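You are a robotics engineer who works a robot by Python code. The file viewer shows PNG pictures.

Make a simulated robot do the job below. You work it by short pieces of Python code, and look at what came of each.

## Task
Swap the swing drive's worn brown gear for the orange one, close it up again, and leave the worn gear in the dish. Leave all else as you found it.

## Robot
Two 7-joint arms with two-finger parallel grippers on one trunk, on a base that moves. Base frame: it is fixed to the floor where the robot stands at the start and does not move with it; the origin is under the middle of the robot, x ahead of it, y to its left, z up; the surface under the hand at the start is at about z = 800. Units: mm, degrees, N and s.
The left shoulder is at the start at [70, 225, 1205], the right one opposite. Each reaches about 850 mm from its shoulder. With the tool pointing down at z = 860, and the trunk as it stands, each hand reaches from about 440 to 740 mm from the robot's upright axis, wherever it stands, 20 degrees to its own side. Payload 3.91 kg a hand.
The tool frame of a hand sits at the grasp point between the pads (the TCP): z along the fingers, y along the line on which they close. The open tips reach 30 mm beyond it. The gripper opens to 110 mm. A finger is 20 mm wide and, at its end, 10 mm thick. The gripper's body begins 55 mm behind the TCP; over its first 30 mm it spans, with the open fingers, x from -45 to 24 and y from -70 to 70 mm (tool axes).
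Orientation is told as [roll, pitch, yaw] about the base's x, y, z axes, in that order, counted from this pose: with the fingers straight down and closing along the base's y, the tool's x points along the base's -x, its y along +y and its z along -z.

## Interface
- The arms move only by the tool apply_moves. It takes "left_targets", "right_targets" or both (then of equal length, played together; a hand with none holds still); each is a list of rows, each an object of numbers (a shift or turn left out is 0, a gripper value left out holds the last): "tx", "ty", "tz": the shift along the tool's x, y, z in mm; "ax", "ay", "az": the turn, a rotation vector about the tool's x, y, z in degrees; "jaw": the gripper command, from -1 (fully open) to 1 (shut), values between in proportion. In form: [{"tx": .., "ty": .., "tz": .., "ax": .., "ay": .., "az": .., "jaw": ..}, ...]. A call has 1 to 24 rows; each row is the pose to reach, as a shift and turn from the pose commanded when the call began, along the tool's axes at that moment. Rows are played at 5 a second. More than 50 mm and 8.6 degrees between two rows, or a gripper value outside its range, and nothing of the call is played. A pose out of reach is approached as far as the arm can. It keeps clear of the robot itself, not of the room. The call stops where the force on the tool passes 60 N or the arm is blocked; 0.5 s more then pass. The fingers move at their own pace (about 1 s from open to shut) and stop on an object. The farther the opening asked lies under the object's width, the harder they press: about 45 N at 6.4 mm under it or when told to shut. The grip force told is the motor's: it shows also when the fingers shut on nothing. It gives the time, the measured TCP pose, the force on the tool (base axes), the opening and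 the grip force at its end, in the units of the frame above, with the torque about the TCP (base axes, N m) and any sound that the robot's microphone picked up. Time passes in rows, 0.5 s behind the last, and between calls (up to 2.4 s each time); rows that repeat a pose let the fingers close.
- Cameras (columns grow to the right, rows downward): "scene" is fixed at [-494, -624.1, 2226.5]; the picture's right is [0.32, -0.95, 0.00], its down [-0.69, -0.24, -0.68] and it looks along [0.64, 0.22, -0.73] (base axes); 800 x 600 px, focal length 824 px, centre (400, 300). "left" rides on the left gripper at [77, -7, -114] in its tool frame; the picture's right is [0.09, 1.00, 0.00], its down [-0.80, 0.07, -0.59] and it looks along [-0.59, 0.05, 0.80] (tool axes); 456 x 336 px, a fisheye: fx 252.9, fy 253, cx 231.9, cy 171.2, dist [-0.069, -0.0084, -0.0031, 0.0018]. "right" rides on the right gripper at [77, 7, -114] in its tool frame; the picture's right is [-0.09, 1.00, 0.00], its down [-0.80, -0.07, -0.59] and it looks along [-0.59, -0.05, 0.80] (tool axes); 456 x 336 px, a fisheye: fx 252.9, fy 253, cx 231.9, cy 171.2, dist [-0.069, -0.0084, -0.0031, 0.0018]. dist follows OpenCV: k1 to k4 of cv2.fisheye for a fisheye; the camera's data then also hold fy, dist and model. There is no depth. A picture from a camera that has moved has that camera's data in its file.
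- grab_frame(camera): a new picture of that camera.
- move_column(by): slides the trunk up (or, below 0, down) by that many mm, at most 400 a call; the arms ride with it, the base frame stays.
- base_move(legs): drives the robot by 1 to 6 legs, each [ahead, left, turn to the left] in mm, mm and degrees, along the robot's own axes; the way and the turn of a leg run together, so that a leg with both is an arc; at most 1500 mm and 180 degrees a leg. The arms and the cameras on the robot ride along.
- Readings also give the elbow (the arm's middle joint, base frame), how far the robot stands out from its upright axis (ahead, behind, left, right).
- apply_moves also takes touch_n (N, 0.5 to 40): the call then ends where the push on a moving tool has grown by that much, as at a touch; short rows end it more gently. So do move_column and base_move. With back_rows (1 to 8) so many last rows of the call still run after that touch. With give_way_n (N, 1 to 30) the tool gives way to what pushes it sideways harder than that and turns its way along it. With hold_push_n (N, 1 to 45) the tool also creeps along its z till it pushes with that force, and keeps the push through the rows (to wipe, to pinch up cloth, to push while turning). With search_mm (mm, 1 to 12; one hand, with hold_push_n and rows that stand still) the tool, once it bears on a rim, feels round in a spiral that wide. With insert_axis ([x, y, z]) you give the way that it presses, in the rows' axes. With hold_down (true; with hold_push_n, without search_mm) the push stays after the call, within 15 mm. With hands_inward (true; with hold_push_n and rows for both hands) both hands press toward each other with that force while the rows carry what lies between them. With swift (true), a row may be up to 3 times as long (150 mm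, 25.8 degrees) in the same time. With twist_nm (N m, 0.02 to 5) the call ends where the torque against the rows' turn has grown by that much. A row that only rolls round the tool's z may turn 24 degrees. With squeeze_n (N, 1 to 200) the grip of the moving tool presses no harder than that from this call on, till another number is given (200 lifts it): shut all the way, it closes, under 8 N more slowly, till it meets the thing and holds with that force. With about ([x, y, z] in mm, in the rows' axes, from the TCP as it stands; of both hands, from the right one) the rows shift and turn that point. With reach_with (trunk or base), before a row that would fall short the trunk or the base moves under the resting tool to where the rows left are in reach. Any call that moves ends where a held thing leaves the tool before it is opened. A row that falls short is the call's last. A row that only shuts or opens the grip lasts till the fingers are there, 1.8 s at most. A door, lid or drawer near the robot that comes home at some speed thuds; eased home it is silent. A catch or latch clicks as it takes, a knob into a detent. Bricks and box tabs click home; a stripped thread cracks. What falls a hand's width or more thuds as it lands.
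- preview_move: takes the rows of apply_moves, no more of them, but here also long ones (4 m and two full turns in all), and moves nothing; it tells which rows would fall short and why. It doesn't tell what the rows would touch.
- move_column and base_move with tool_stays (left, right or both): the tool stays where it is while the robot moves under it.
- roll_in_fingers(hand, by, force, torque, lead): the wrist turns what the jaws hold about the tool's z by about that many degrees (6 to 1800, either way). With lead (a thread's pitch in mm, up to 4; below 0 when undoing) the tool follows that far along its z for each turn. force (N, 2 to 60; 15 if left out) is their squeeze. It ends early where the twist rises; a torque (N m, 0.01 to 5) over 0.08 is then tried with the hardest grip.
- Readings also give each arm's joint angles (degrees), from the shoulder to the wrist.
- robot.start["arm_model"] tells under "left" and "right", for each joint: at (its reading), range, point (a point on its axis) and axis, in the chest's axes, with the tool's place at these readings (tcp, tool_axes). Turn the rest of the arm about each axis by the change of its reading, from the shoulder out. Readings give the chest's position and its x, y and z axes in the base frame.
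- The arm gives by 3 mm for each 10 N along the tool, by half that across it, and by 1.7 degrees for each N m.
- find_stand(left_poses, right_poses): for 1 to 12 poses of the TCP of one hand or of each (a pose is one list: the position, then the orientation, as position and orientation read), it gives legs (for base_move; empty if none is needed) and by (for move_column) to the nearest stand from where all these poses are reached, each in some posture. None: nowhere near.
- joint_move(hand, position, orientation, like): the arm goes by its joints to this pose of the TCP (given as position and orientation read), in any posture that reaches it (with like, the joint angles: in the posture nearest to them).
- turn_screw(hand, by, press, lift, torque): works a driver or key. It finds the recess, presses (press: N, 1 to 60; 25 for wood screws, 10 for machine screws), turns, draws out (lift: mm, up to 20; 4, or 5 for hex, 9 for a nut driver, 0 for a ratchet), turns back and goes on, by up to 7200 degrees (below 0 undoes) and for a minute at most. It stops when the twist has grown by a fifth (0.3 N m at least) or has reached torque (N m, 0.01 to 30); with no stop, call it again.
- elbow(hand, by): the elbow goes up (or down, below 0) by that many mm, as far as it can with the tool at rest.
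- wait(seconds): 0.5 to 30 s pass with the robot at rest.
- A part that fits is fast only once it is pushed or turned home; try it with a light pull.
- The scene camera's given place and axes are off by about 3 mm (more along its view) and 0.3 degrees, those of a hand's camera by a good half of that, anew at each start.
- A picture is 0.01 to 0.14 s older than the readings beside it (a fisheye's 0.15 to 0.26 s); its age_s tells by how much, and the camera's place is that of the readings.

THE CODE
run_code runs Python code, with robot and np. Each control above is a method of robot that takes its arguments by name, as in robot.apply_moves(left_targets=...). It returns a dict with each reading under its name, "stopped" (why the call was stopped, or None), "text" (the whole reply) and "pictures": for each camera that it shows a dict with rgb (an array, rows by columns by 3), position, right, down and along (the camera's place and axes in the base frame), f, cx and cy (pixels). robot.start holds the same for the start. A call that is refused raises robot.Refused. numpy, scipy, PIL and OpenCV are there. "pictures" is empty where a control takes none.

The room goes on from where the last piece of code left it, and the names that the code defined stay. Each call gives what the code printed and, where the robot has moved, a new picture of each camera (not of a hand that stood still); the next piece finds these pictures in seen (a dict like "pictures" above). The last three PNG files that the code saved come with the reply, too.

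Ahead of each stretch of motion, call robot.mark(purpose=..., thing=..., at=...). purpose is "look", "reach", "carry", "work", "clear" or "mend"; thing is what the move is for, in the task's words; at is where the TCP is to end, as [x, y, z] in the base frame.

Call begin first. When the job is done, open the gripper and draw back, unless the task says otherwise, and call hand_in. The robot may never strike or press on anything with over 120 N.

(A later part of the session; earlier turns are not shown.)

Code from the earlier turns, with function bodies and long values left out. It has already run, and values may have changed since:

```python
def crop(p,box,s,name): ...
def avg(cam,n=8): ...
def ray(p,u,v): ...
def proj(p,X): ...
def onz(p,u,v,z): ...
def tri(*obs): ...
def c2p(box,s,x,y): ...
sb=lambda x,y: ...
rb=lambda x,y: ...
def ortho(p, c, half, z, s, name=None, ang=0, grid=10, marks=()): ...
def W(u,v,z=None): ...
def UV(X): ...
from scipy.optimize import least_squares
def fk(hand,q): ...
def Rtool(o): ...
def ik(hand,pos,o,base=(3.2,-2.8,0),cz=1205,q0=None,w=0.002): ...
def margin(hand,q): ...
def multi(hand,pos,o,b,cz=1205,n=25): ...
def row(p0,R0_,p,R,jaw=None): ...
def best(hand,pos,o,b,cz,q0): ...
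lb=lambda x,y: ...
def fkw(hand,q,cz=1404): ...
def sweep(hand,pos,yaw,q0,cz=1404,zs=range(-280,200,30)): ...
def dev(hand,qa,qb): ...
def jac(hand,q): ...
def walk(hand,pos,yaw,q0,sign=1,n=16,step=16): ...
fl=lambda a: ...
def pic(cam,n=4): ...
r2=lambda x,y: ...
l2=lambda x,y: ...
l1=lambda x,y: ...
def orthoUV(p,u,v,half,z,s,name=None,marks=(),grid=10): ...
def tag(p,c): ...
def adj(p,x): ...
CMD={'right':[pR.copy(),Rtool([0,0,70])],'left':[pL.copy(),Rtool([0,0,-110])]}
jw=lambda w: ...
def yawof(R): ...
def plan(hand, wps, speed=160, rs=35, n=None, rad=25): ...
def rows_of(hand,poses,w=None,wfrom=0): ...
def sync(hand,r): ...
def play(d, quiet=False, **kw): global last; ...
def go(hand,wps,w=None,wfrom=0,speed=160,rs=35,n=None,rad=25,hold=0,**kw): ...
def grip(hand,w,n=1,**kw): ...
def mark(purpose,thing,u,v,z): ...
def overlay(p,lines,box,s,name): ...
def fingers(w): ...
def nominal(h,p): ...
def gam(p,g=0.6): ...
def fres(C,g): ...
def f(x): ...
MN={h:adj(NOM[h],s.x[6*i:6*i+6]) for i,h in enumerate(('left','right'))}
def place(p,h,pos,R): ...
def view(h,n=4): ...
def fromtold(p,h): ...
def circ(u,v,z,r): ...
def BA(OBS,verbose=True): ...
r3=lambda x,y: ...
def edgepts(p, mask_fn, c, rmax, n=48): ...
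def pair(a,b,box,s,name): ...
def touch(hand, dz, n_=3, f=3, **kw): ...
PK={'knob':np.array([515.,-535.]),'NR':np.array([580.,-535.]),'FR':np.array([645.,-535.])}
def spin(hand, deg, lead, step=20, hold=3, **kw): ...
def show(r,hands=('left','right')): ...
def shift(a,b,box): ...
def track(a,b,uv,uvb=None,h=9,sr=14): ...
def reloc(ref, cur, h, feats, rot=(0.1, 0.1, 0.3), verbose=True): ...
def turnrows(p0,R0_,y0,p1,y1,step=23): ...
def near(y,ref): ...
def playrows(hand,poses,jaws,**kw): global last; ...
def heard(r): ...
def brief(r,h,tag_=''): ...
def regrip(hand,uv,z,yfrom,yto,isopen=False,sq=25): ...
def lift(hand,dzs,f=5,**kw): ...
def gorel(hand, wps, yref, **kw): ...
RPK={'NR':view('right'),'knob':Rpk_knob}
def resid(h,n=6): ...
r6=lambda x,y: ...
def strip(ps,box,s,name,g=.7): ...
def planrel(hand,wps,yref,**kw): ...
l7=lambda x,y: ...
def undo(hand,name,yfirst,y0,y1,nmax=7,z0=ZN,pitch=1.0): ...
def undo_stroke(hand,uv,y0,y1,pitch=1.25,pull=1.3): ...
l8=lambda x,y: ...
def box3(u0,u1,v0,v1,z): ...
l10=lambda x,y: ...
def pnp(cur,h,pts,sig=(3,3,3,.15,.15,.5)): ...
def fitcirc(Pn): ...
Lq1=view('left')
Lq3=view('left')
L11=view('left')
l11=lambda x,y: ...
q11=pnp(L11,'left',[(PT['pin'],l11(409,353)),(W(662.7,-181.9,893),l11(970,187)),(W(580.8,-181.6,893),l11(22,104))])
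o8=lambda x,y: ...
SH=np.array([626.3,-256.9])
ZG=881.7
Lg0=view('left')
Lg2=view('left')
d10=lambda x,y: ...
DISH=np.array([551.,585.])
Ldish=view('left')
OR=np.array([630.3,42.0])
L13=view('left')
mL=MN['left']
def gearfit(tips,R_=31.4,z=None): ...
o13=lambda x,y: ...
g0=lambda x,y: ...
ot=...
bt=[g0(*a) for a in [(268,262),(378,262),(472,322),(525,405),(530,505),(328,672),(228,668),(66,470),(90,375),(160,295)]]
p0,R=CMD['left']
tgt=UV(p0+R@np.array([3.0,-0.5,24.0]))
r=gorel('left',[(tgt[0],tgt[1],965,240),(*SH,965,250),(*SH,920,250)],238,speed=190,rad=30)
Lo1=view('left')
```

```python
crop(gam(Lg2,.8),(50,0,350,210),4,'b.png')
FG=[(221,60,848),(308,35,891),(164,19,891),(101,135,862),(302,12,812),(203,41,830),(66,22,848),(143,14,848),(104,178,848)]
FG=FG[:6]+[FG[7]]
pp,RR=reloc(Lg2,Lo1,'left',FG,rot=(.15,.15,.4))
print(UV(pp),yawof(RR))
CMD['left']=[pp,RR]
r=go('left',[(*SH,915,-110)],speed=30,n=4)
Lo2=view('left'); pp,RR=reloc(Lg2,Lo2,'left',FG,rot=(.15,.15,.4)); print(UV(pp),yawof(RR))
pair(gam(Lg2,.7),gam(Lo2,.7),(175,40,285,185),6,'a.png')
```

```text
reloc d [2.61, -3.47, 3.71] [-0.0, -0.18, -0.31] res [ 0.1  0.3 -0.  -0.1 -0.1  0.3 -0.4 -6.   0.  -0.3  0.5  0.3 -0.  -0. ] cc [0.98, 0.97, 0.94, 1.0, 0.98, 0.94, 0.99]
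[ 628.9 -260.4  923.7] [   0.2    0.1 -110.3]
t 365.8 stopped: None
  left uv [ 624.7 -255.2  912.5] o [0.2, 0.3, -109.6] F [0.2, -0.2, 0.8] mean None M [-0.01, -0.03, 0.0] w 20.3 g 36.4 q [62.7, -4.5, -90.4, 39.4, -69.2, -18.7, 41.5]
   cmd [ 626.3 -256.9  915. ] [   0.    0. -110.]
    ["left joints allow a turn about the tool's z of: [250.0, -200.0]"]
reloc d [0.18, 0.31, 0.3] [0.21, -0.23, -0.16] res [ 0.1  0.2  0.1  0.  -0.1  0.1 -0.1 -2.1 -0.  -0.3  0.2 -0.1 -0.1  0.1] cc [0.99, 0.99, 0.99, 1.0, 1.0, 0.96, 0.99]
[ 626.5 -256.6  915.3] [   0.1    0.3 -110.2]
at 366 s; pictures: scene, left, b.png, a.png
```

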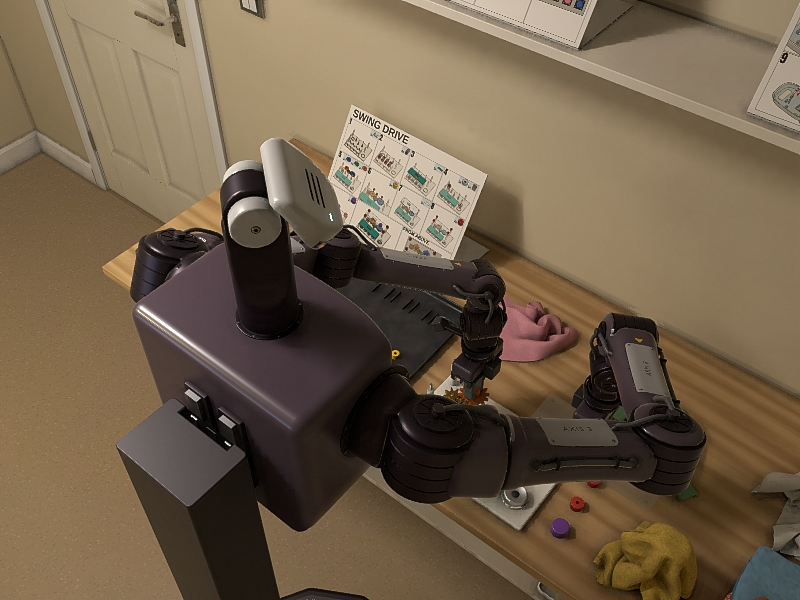

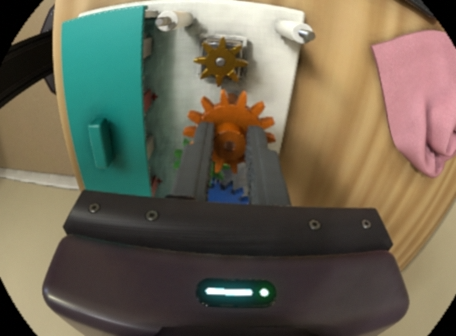

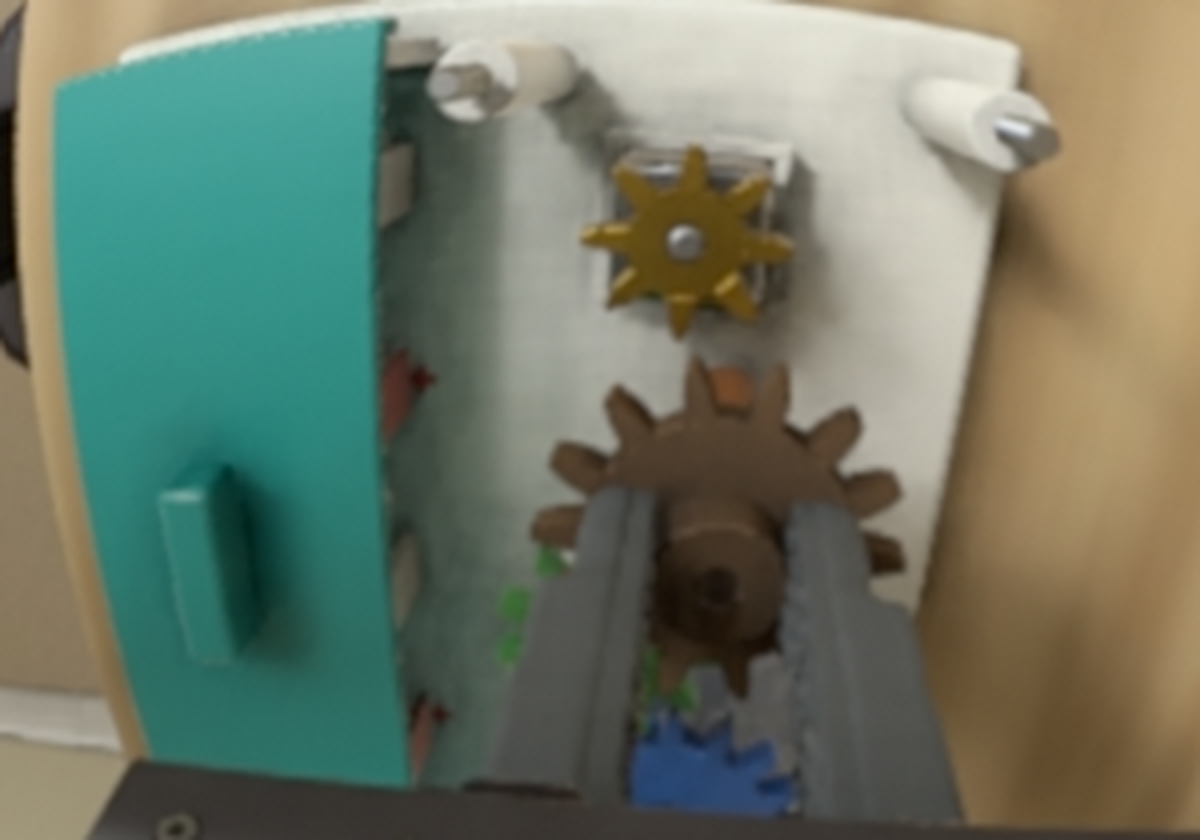

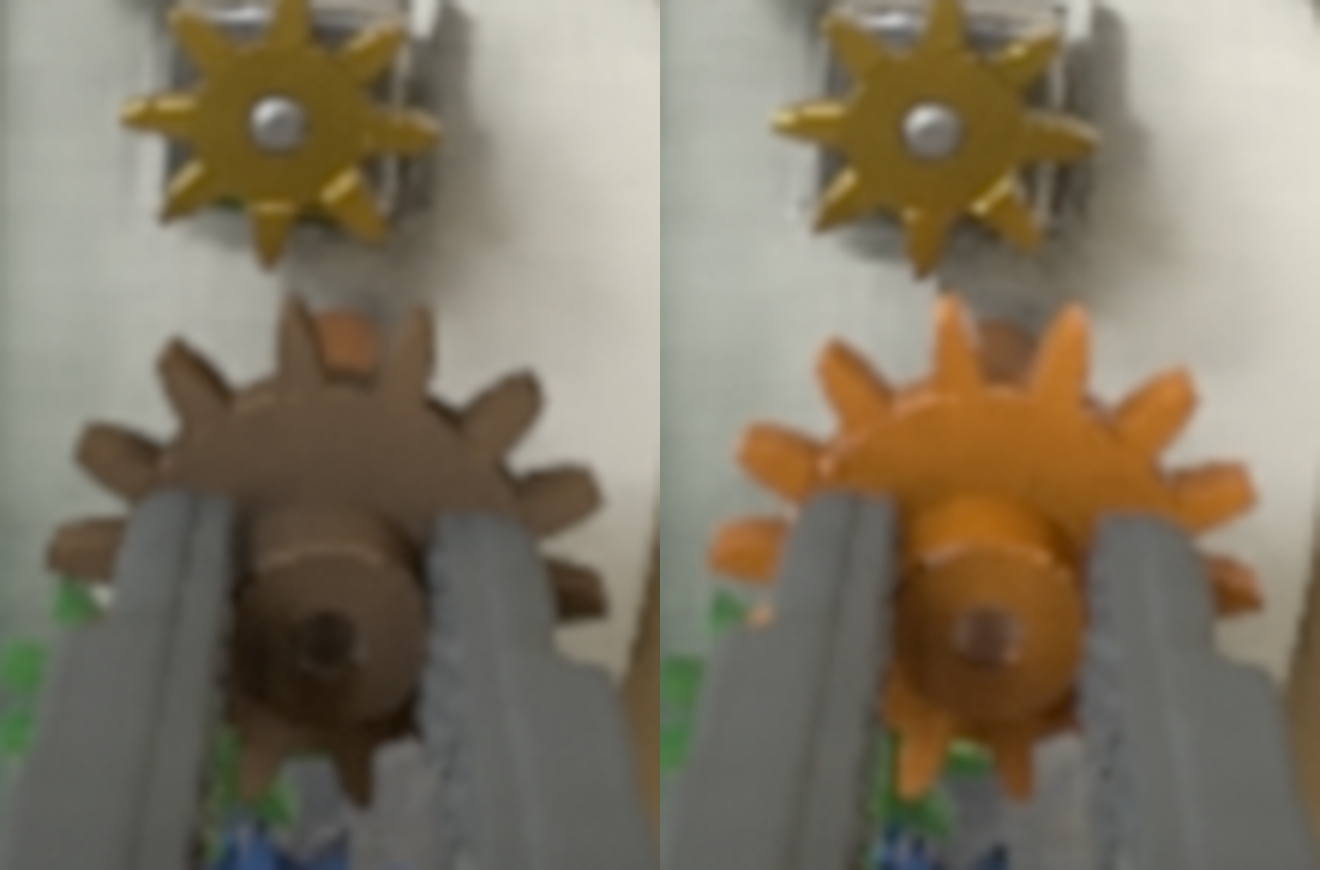

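```python
CMD['left']=[pp,CMD['left'][1]]
def slide(hand,uv,zs,f=4,yaw=None,**kw):
    R=CMD[hand][1] if yaw is None else Rtool([0,0,yaw]); ps=[(W(*uv,z),R) for z in zs]
    r=play({hand:(ps,None,0)},touch_n=f,**kw)
    if r['stopped']: CMD[hand]=[W(*uv,r[hand+'_position'][2]),R]
    return r
r=slide('left',SH,[913.5,912,910,907,903,899,895,892,890,888,886,884,882,880.5,879],f=5)
Lo3=view('left')
pair(gam(Lg0,.7),gam(Lo3,.7),(175,40,285,185),6,'a.png')
pp,RR=reloc(Lg0,Lo3,'left',[(217,72,848),(322,44,891),(146,25,891),(86,148,862),(310,14,812),(199,46,830),(131,12,848)],rot=(.15,.15,.4)); print(UV(pp),yawof(RR))
```

```text
t 369.0 stopped: stopped in row 14 (left hand): the force on the tool changed by as much as was asked; the commanded pose now lies on the row's line, as far along as the tool got
  left uv [ 625.3 -256.   883.6] o [0.2, 0.3, -109.5] F [1.1, 0.0, 2.8] mean None M [0.01, -0.04, -0.02] w 20.3 g 36.2 q [60.3, -8.7, -92.1, 30.2, -65.1, -16.9, 36.6]
   cmd [ 625.3 -256.   883.6] [   0.2    0.3 -109.5]
    ["left joints allow a turn about the tool's z of: [250.0, -210.0]", "stopped in row 14 (left hand): the force on the tool changed by as much as was asked; the commanded pose now lies on the row's line, as far along as the tool got"]
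reloc d [0.0, 0.55, 1.13] [0.41, -0.02, 0.4] res [-0.2 -0.1  0.1 -0.   0.2  0.1  0.  -0.2  0.1 -0.1  0.   0.  -0.4  0.1] cc [0.98, 0.99, 0.98, 0.99, 1.0, 0.96, 0.99]
[ 626.3 -256.3  884.7] [  -0.1    0.4 -109.6]
at 369 s; pictures: scene, left, a.png
```

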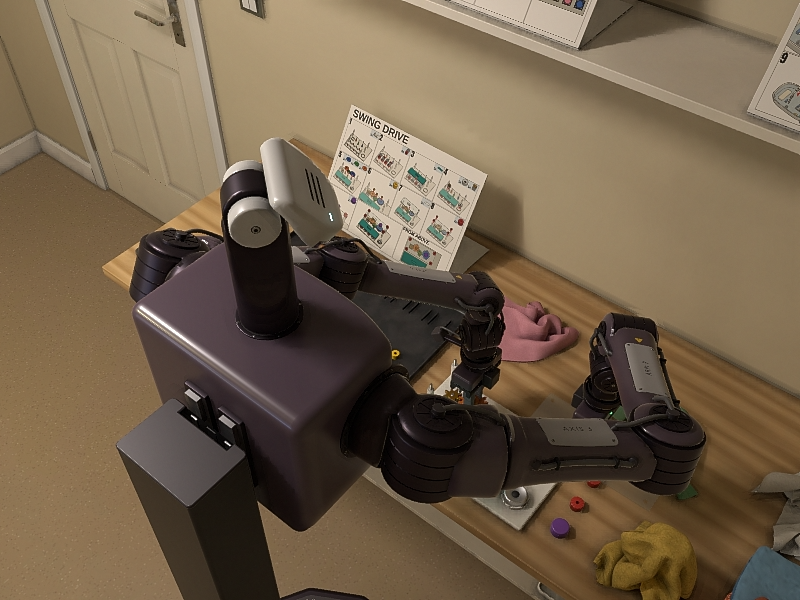

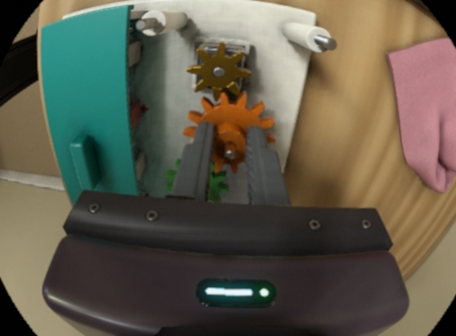

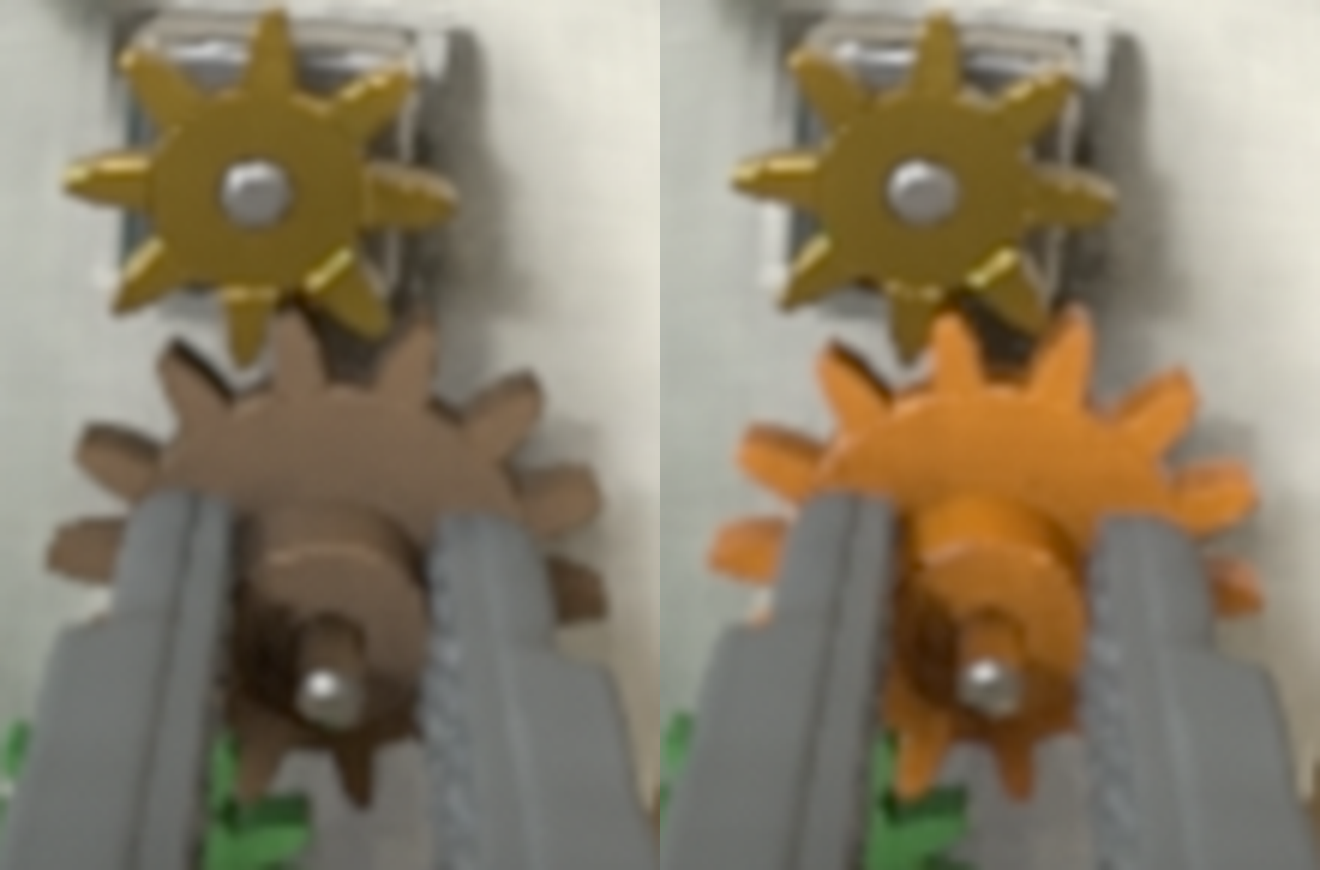

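```python
CMD['left']=[W(*SH,884.4),Rtool([0.0,0.2,-109.7])]
mark('work','orange gear',*SH,ZG)
r=slide('left',SH,[883.4,882.4,881.4,880.4,879.4,878.4,878.4,878.4],f=14)
Lo4=view('left')
pair(gam(Lg0,.7),gam(Lo4,.7),(175,40,285,185),6,'a.png')
FG0=[(217,72,848),(322,44,891),(146,25,891),(86,148,862),(310,14,812),(199,46,830),(131,12,848)]
pp,RR=reloc(Lg0,Lo4,'left',FG0,rot=(.3,.3,.4)); print(UV(pp),yawof(RR))
```

```text
t 370.8 stopped: None
  left uv [ 625.2 -255.9  883.5] o [0.3, 0.2, -109.6] F [-0.1, 0.2, 14.3] mean [0.62, 1.09, 14.39] M [-0.05, 0.01, 0.01] w 20.3 g 36.4 q [60.2, -9.1, -92.1, 29.3, -64.8, -16.6, 36.0]
   cmd [ 626.3 -256.9  878.4] [   0.     0.2 -109.7]
    ["left joints allow a turn about the tool's z of: [250.0, -210.0]"]
reloc d [-0.08, 0.59, 6.17] [0.15, -0.04, 0.08] res [-0.3 -0.1  0.  -0.1  0.2  0.1 -0.  -0.   0.3  0.   0.   0.1 -0.3  0. ] cc [0.97, 0.99, 0.98, 0.99, 1.0, 0.96, 0.99]
[ 626.2 -256.3  884.6] [  -0.     0.4 -109.6]
at 371 s; pictures: scene, a.png
```

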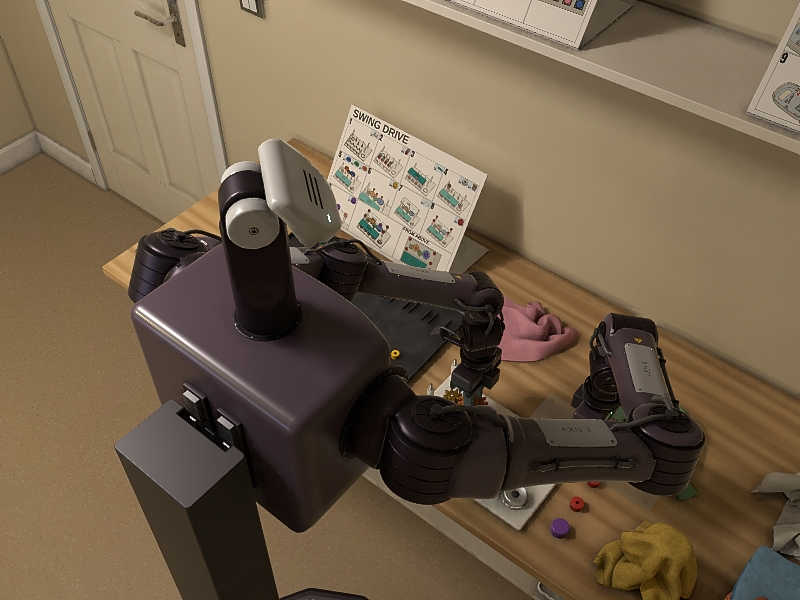

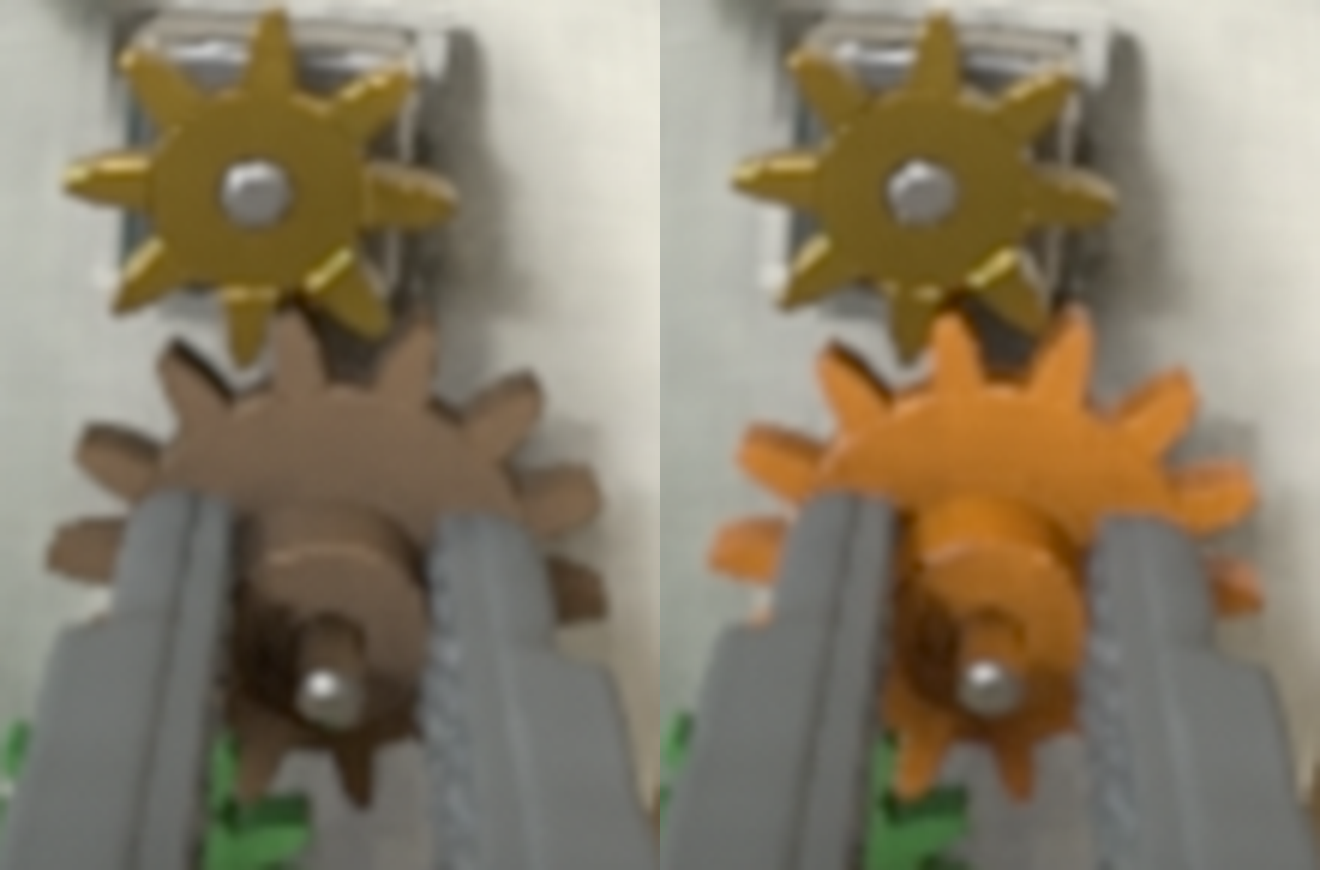

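```python
CMD['left']=[W(*SH,879.6),Rtool([0.0,0.3,-109.7])]
mark('clear','orange gear',*SH,910)
ps=[(W(*SH,z),CMD['left'][1]) for z in (882,884.3,884.3)]
r=playrows('left',ps,[None,None,34]); brief(r,'left')
r=go('left',[(626.9,-258.0,910,-109.8)],speed=60)
L14=view('left')
pair(gam(L11,.8),gam(L14,.8),(180,30,280,175),6.5,'a.png')
q11r=place(L11,'left',q11['tp'],q11['tR'])
pp,RR=reloc(q11r,L14,'left',[(218,58,848),(310,31,891),(155,17,891),(95,127,862),(303,9,812),(200,35,830),(140,8,848)],rot=(.3,.3,.4)); print(UV(pp),yawof(RR),UV(q11['tp']))
```

```text
t 372.1 [ 624.1 -254.2  881.8] yaw -109.6 F [-0.5, -0.4, 0.2] Mz -0.01 w 34.1 g 0.2 J7 36.5 []
t 373.8 stopped: None
  left uv [ 625.2 -257.8  906.8] o [0.1, -0.1, -109.7] F [-0.6, -0.3, -0.5] mean None M [0.0, 0.04, -0.01] w 34.1 g 0.0 q [62.1, -5.5, -90.0, 37.3, -68.5, -18.5, 39.9]
   cmd [ 626.9 -258.   910. ] [   0.     0.  -109.8]
    ["left joints allow a turn about the tool's z of: [250.0, -200.0]"]
reloc d [-1.19, 2.78, -1.16] [0.08, -0.05, 0.38] res [ 0.  -0.1 -0.1 -0.   0.1  0.  -0.1 -0.   0.1 -0.   0.1 -0.1 -0.1  0.3] cc [0.98, 0.99, 0.96, 0.99, 0.99, 0.96, 0.99]
[ 625.7 -255.2  908.8] [   0.     0.1 -109.4] [ 626.9 -258.1  909.8]
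at 374 s; pictures: scene, left, a.png
```

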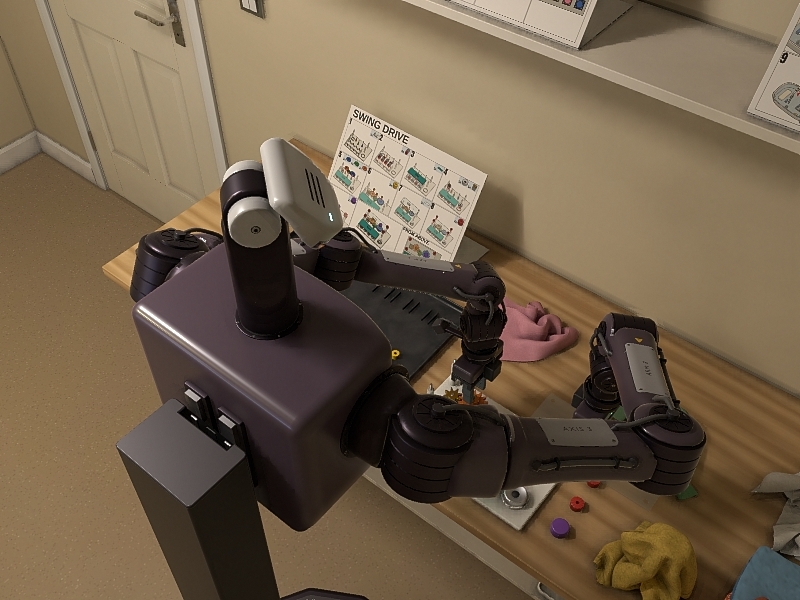

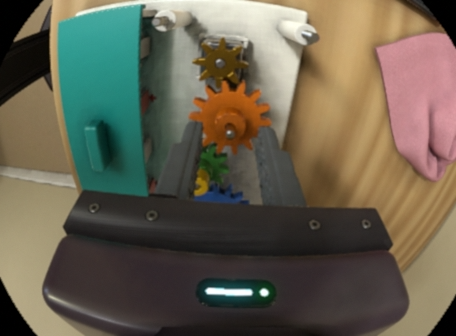

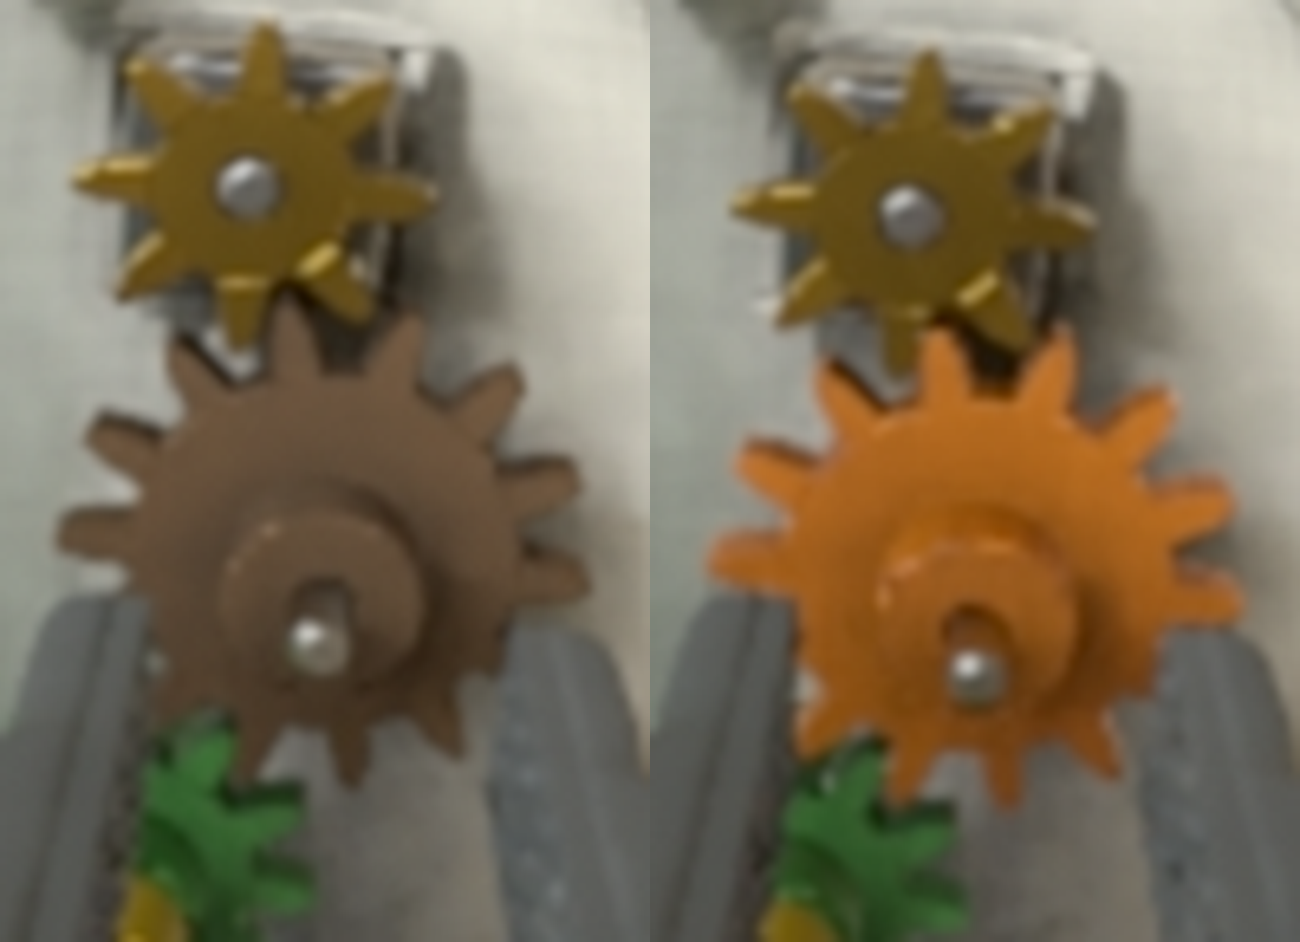

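```python
CMD['left']=[pp,Rtool([0,0.1,-109.55])]
mark('reach','yellow collar',*PK['col'],836)
r=gorel('left',[(626,-256,945,250),(*PK['col'],940,250),(*PK['col'],858,250)],250,speed=180,rad=28)
L15=view('left')
overlay(gam(L15,.8),[circ(*PK['col'],817,9.2),circ(*PK['col'],804,9.2),circ(*PK['FL'],816.5,12.7),circ(*PK['NL'],816.5,12.7)],(50,80,300,180),5,'a.png')
```

```text
t 376.8 stopped: None
  left uv [644.9 -36.  856.1] o [-0.2, -0.1, -110.1] F [0.4, 0.1, -0.3] mean None M [0.03, 0.0, 0.03] w 34.1 g 0.0 q [58.3, 21.8, -90.5, 47.0, -60.3, -12.6, 22.1]
   cmd [645. -35. 858.] [   0.    0. -110.]
    ["left joints allow a turn about the tool's z of: [230.0, -290.0]"]
at 377 s; pictures: scene, left, a.png
```

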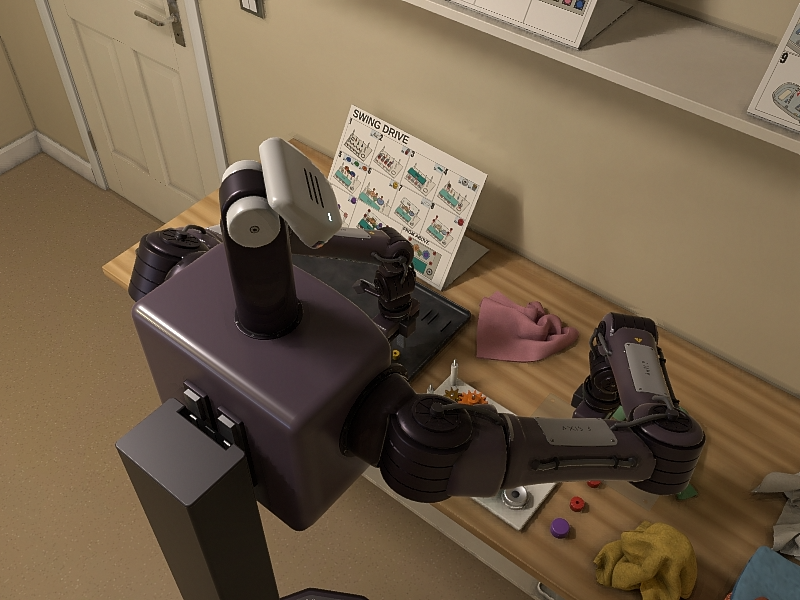

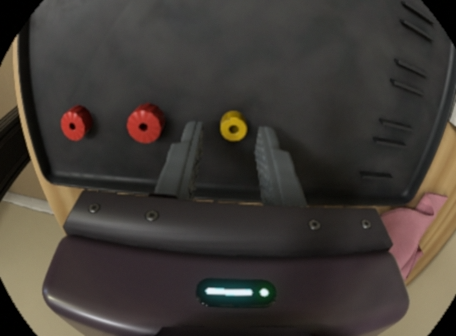

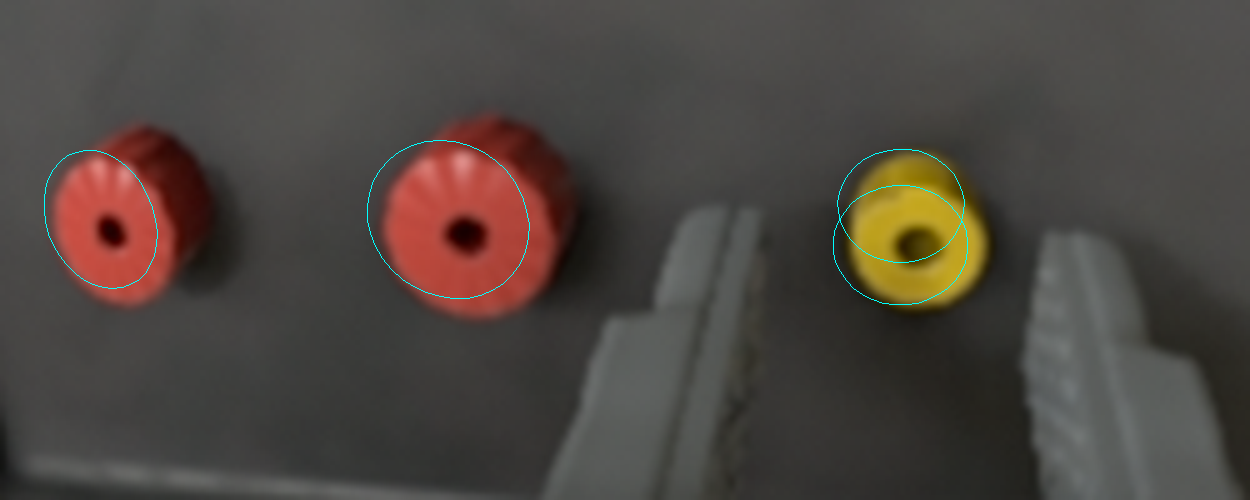

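```python
ref=RPK['col']
pp,RR=reloc(ref,L15,'left',[(131,141,816.5),(56,138,816.5),(230,145,817),(385,189,805),(402,157,805),(420,96,805)],rot=(.2,.2,.4)); print(UV(pp),yawof(RR),UV(ref['tp']))
CMD['left']=[pp,CMD['left'][1]]
tg=UV(ref['tp'])+[0,0,2.0]
r=gorel('left',[(*tg,250)],250,speed=45)
r=grip('left',0,n=2,squeeze_n=35); Lq4=view('left')
mark('carry','yellow collar',*SH,894)
r=gorel('left',[(tg[0],tg[1],948,250),(*SH,948,250),(*SH,912,250)],250,speed=180,rad=25)
Lq5=view('left')
pair(gam(Lq3,.8),gam(Lq5,.8),(180,40,280,180),6.5,'a.png')
pp,RR=reloc(q11r,Lq5,'left',[(218,58,848),(310,31,891),(155,17,891),(95,127,862),(303,9,812),(200,35,830),(140,8,848)],rot=(.2,.2,.4)); print(UV(pp),yawof(RR))
p3,R3_=reloc(q11r,Lq3,'left',[(218,58,848),(310,31,891),(155,17,891),(95,127,862),(303,9,812),(200,35,830),(140,8,848)],rot=(.2,.2,.4)); print('removal pose',UV(p3),yawof(R3_))
```

```text
reloc d [-2.22, -0.18, -0.89] [0.24, 0.02, -0.4] res [ 0.  -0.  -0.   0.1 -1.8 -0.1 -0.   0.1  0.9 -0.1] cc [0.98, 0.99, 0.78, 0.96, 0.98, 0.94]
[642.8 -35.2 857.1] [  -0.1    0.2 -110.4] [645.  -35.  834.4]
t 377.9 stopped: None
  left uv [648.5 -36.1 833.5] o [-0.3, -0.1, -110.1] F [0.4, -0.3, -0.5] mean None M [0.02, 0.04, 0.0] w 34.1 g 0.2 q [56.8, 17.7, -91.5, 38.9, -57.7, -10.4, 18.8]
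   cmd [645.  -35.  836.4] [   0.    0. -110.]
    ["left joints allow a turn about the tool's z of: [230.0, -290.0]"]
t 379.3 stopped: None
  left uv [648.3 -35.7 833.5] o [0.0, -0.3, -110.3] F [0.3, -0.2, 0.2] mean [0.04, 0.0, 0.44] M [0.0, 0.03, -0.01] w 16.7 g 32.3 q [56.8, 17.9, -91.4, 39.1, -57.6, -10.3, 18.7]
   cmd [645.  -35.  836.4] [   0.    0. -110.]
    ["left joints allow a turn about the tool's z of: [230.0, -290.0]"]
t 382.7 stopped: None
  left uv [ 628.3 -258.7  911.2] o [-0.1, -0.2, -110.3] F [-0.9, 0.2, -0.9] mean None M [0.02, -0.01, 0.01] w 16.7 g 32.0 q [62.4, -5.7, -89.0, 36.8, -69.0, -18.8, 38.8]
   cmd [ 626.3 -256.9  912. ] [   0.    0. -110.]
    ["left joints allow a turn about the tool's z of: [250.0, -200.0]"]
reloc d [2.87, -0.13, 1.03] [-0.15, -0.01, 0.15] res [ 0.1 -0.1 -0.1 -0.1  0.  -0.  -0.1  0.1  0.1 -0.  -0.5  0.1  0.2 -0. ] cc [0.98, 0.98, 0.98, 0.99, 1.0, 0.91, 0.99]
[ 629.2 -257.   913. ] [   0.1   -0.1 -109.9]
reloc d [0.59, -0.32, 2.3] [0.02, 0.02, 0.09] res [-0.2 -0.   0.1 -0.1  0.1  0.  -0.  -0.   0.1  0.   0.  -0.1 -0.   0.2] cc [0.98, 0.99, 0.98, 0.99, 1.0, 0.95, 0.99]
removal pose [ 625.8 -257.2  910. ] [  -0.     0.  -109.9]
at 383 s; pictures: scene, left, a.png
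```

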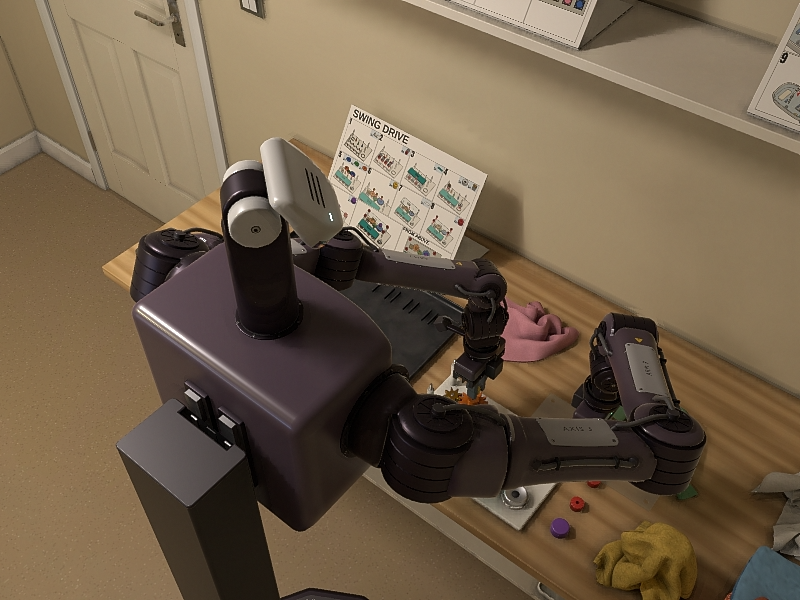

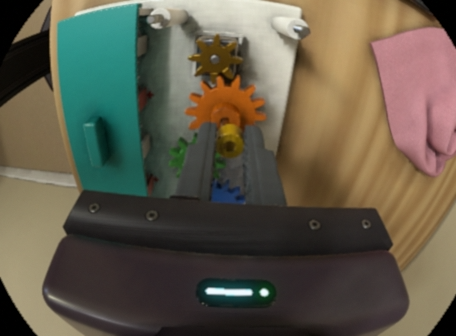

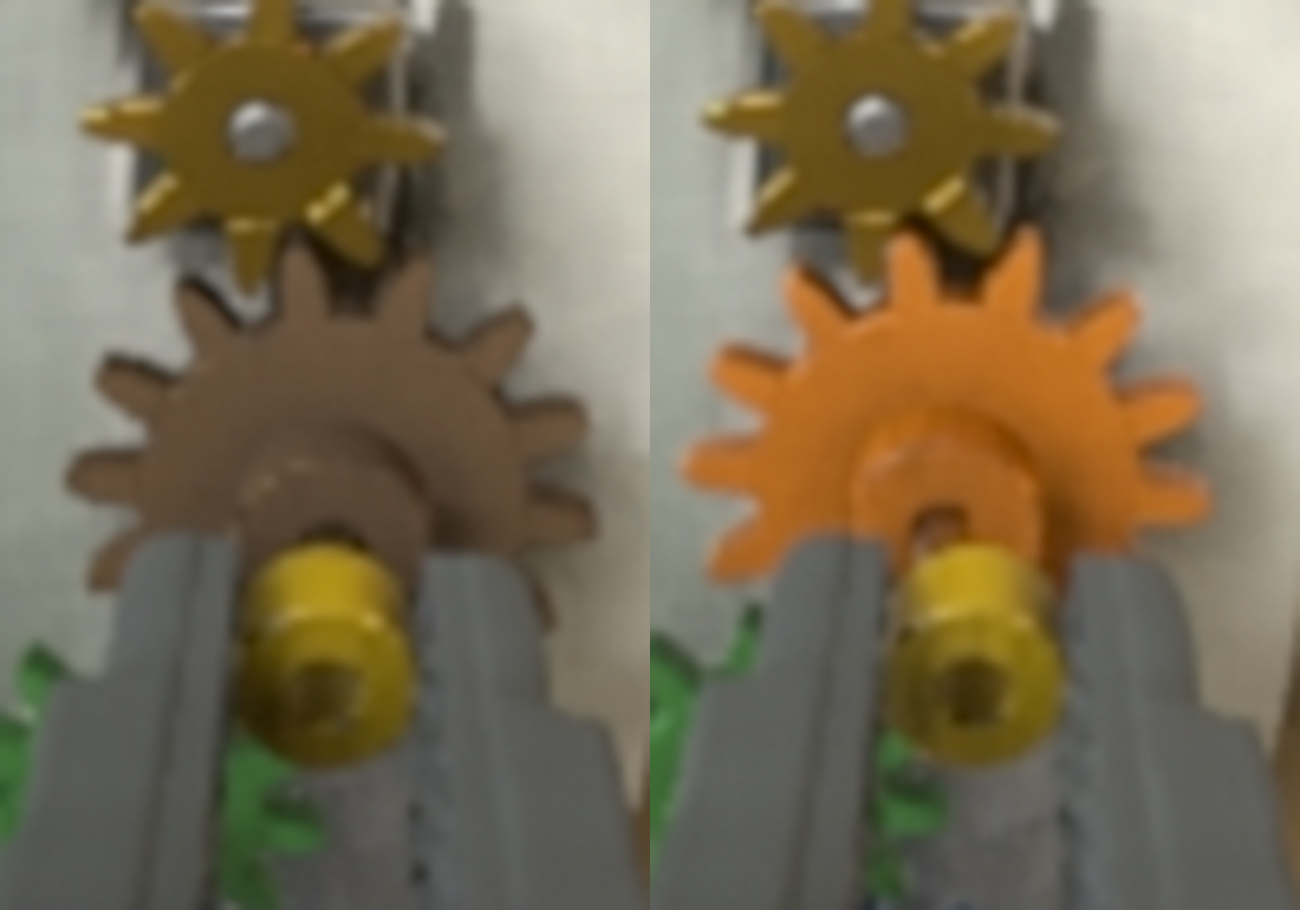

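```python
CMD['left']=[pp,CMD['left'][1]]
SC=np.array([625.9,-257.1])
r=gorel('left',[(*SC,907,250)],250,speed=30,n=4)
Lq6=view('left')
F11=[(218,58,848),(310,31,891),(155,17,891),(95,127,862),(303,9,812),(200,35,830),(140,8,848)]
pp,RR=reloc(q11r,Lq6,'left',F11,rot=(.2,.2,.4)); print(UV(pp),yawof(RR))
CMD['left']=[pp,CMD['left'][1]]
r=slide('left',SC,[906,904.5,903,901,899,897,895,893.5,892,890.5,889],f=5)
Lq7=view('left'); pp,RR=reloc(q11r,Lq7,'left',F11,rot=(.2,.2,.4)); print(UV(pp),yawof(RR))
p0_,_=reloc(q11r,Lq1,'left',F11,rot=(.2,.2,.4)); print('at first grip',UV(p0_))
pair(gam(Lq1,.8),gam(Lq7,.8),(190,80,270,170),8,'a.png')
```

```text
t 384.1 stopped: None
  left uv [ 624.1 -257.9  904.9] o [-0.1, -0.2, -110.3] F [0.5, 0.2, -0.2] mean None M [0.0, 0.03, 0.01] w 16.7 g 31.4 q [61.7, -5.5, -89.3, 37.0, -68.4, -19.1, 38.8]
   cmd [ 625.9 -257.1  907. ] [   0.    0. -110.]
    ["left joints allow a turn about the tool's z of: [250.0, -200.0]"]
reloc d [-0.39, -0.19, 0.47] [-0.05, 0.05, 0.03] res [ 0.   0.1  0.  -0.   0.1 -0.1  0.  -0.   0.   0.1 -0.1 -0.1 -0.   0.2] cc [0.97, 0.99, 0.97, 0.99, 1.0, 0.95, 0.99]
[ 625.5 -257.3  907.5] [  -0.    -0.1 -110. ]
t 386.6 stopped: stopped in row 10 (left hand): the force on the tool changed by as much as was asked; the commanded pose now lies on the row's line, as far along as the tool got
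  left uv [ 625.4 -258.4  891.9] o [0.0, -0.2, -110.3] F [1.0, 0.1, 2.0] mean None M [0.0, 0.0, -0.02] w 16.7 g 31.7 q [60.6, -7.4, -90.1, 32.8, -66.3, -18.3, 36.4]
   cmd [ 625.4 -258.4  891.9] [   0.    -0.2 -110.3]
    ["left joints allow a turn about the tool's z of: [250.0, -200.0]", "stopped in row 10 (left hand): the force on the tool changed by as much as was asked; the commanded pose now lies on the row's line, as far along as the tool got"]
reloc d [-0.1, -0.17, 1.51] [-0.0, 0.05, 0.05] res [-0.   0.   0.2 -0.  -0.1 -0.1  0.1 -0.1 -0.1  0.2 -0.2 -0.4  0.   0.4] cc [0.97, 0.93, 0.94, 0.99, 0.99, 0.9, 0.99]
[ 625.8 -257.3  893.4] [  -0.   -0. -110.]
reloc d [0.96, 0.43, 3.45] [0.14, 0.02, 0.1] res [ 6.5 -0.3  0.2  0.1 -0.2 -0.   0.  -0.2 -0.4  0.1 -0.2  0.4] cc [0.96, 0.91, 0.94, 0.99, 0.99, 0.78, 0.99]
at first grip [ 626.1 -256.5  893.2]
at 387 s; pictures: scene, left, a.png
```

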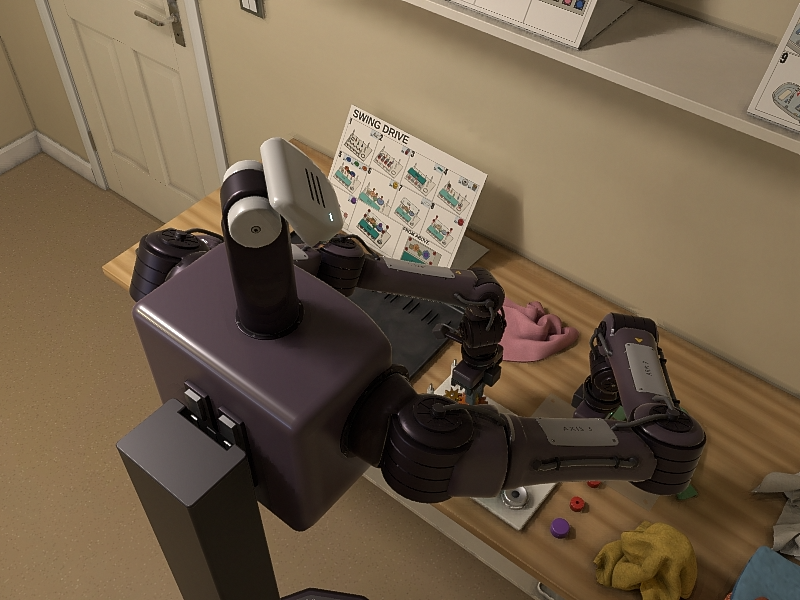

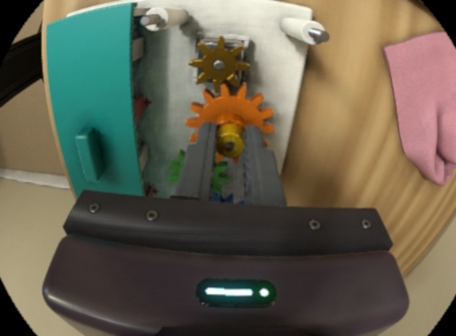

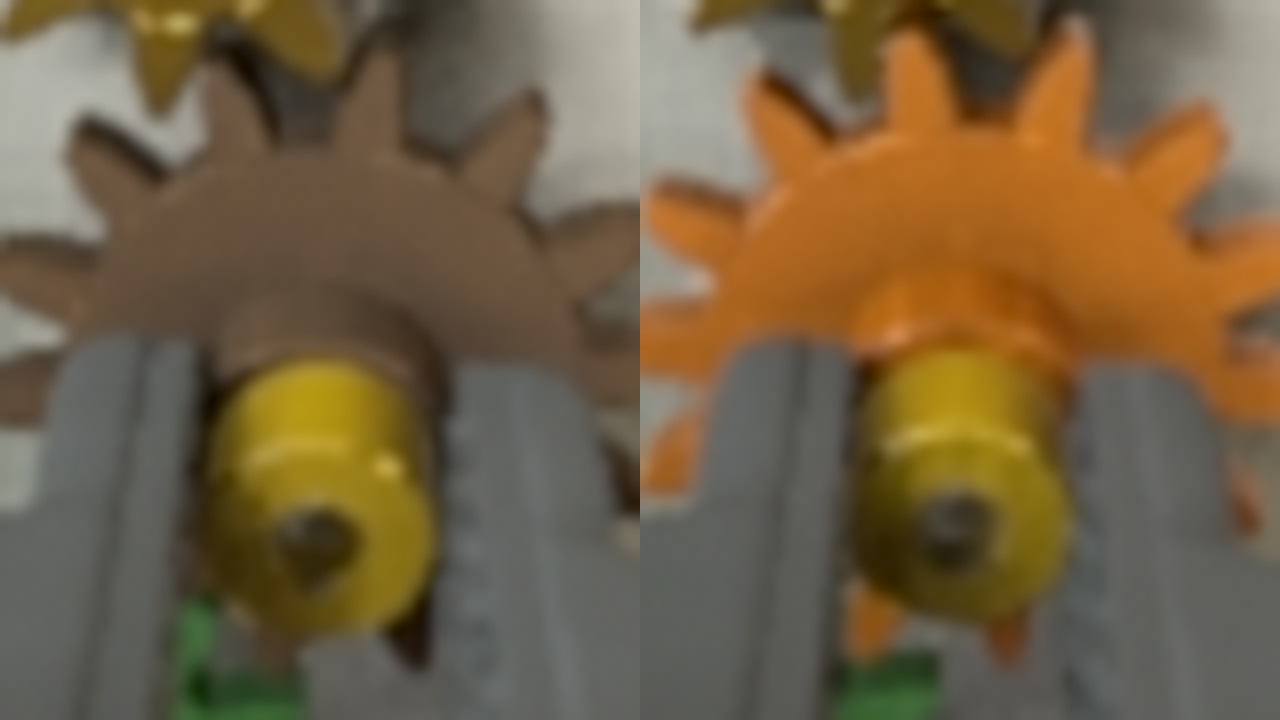

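```python
CMD['left']=[W(*SC,892.9),Rtool([0,0,-110])]
mark('work','yellow collar',*SC,892.5)
r=slide('left',SC,[891.5,890.2,889,888.3,888.3,888.3],f=14); Lq8=view('left'); pp,RR=reloc(q11r,Lq8,'left',F11,rot=(.2,.2,.4)); print(UV(pp))
r=slide('left',SC,[891,893,894.8,894.8,894.8,894.8],f=30); Lq9=view('left'); pp,RR=reloc(q11r,Lq9,'left',F11,rot=(.2,.2,.4)); print(UV(pp))
strip([Lq7,Lq8,Lq9],(205,105,255,165),9,'a.png')
```

```text
t 387.9 stopped: None
  left uv [ 625.4 -258.5  891.9] o [-0.1, -0.1, -110.2] F [0.9, 3.2, 9.0] mean [1.26, 2.53, 9.07] M [0.05, -0.03, -0.01] w 16.7 g 32.0 q [60.6, -8.2, -90.2, 31.4, -66.2, -18.0, 35.9]
   cmd [ 625.9 -257.1  888.3] [   0.    0. -110.]
    ["left joints allow a turn about the tool's z of: [250.0, -200.0]"]
reloc d [-0.08, -0.24, 5.16] [0.05, 0.0, -0.02] res [ 0.   0.1  0.3 -0.  -0.1 -0.   0.1 -0.2 -0.1  0.1 -0.3 -0.5  0.   0.4] cc [0.97, 0.93, 0.95, 0.99, 0.99, 0.91, 0.98]
[ 625.8 -257.3  893.5]
t 389.4 stopped: None
  left uv [ 624.5 -258.1  894.9] o [-0.2, -0.2, -110.2] F [0.3, 2.1, 0.1] mean [0.91, 1.59, -0.45] M [0.01, -0.01, -0.02] w 16.7 g 31.9 q [60.8, -7.3, -89.9, 33.0, -66.8, -18.4, 36.6]
   cmd [ 625.9 -257.1  894.8] [   0.    0. -110.]
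    ["left joints allow a turn about the tool's z of: [250.0, -200.0]"]
reloc d [0.18, -0.22, 1.21] [0.02, 0.09, 0.05] res [ 0.2 -0.   0.2 -0.  -0.1  0.  -0.  -0.1 -0.2  0.1 -0.2 -0.1  0.   0.4] cc [0.98, 0.95, 0.96, 0.99, 0.99, 0.92, 0.99]
[ 626.1 -257.3  896. ]
at 389 s; pictures: scene, a.png
```

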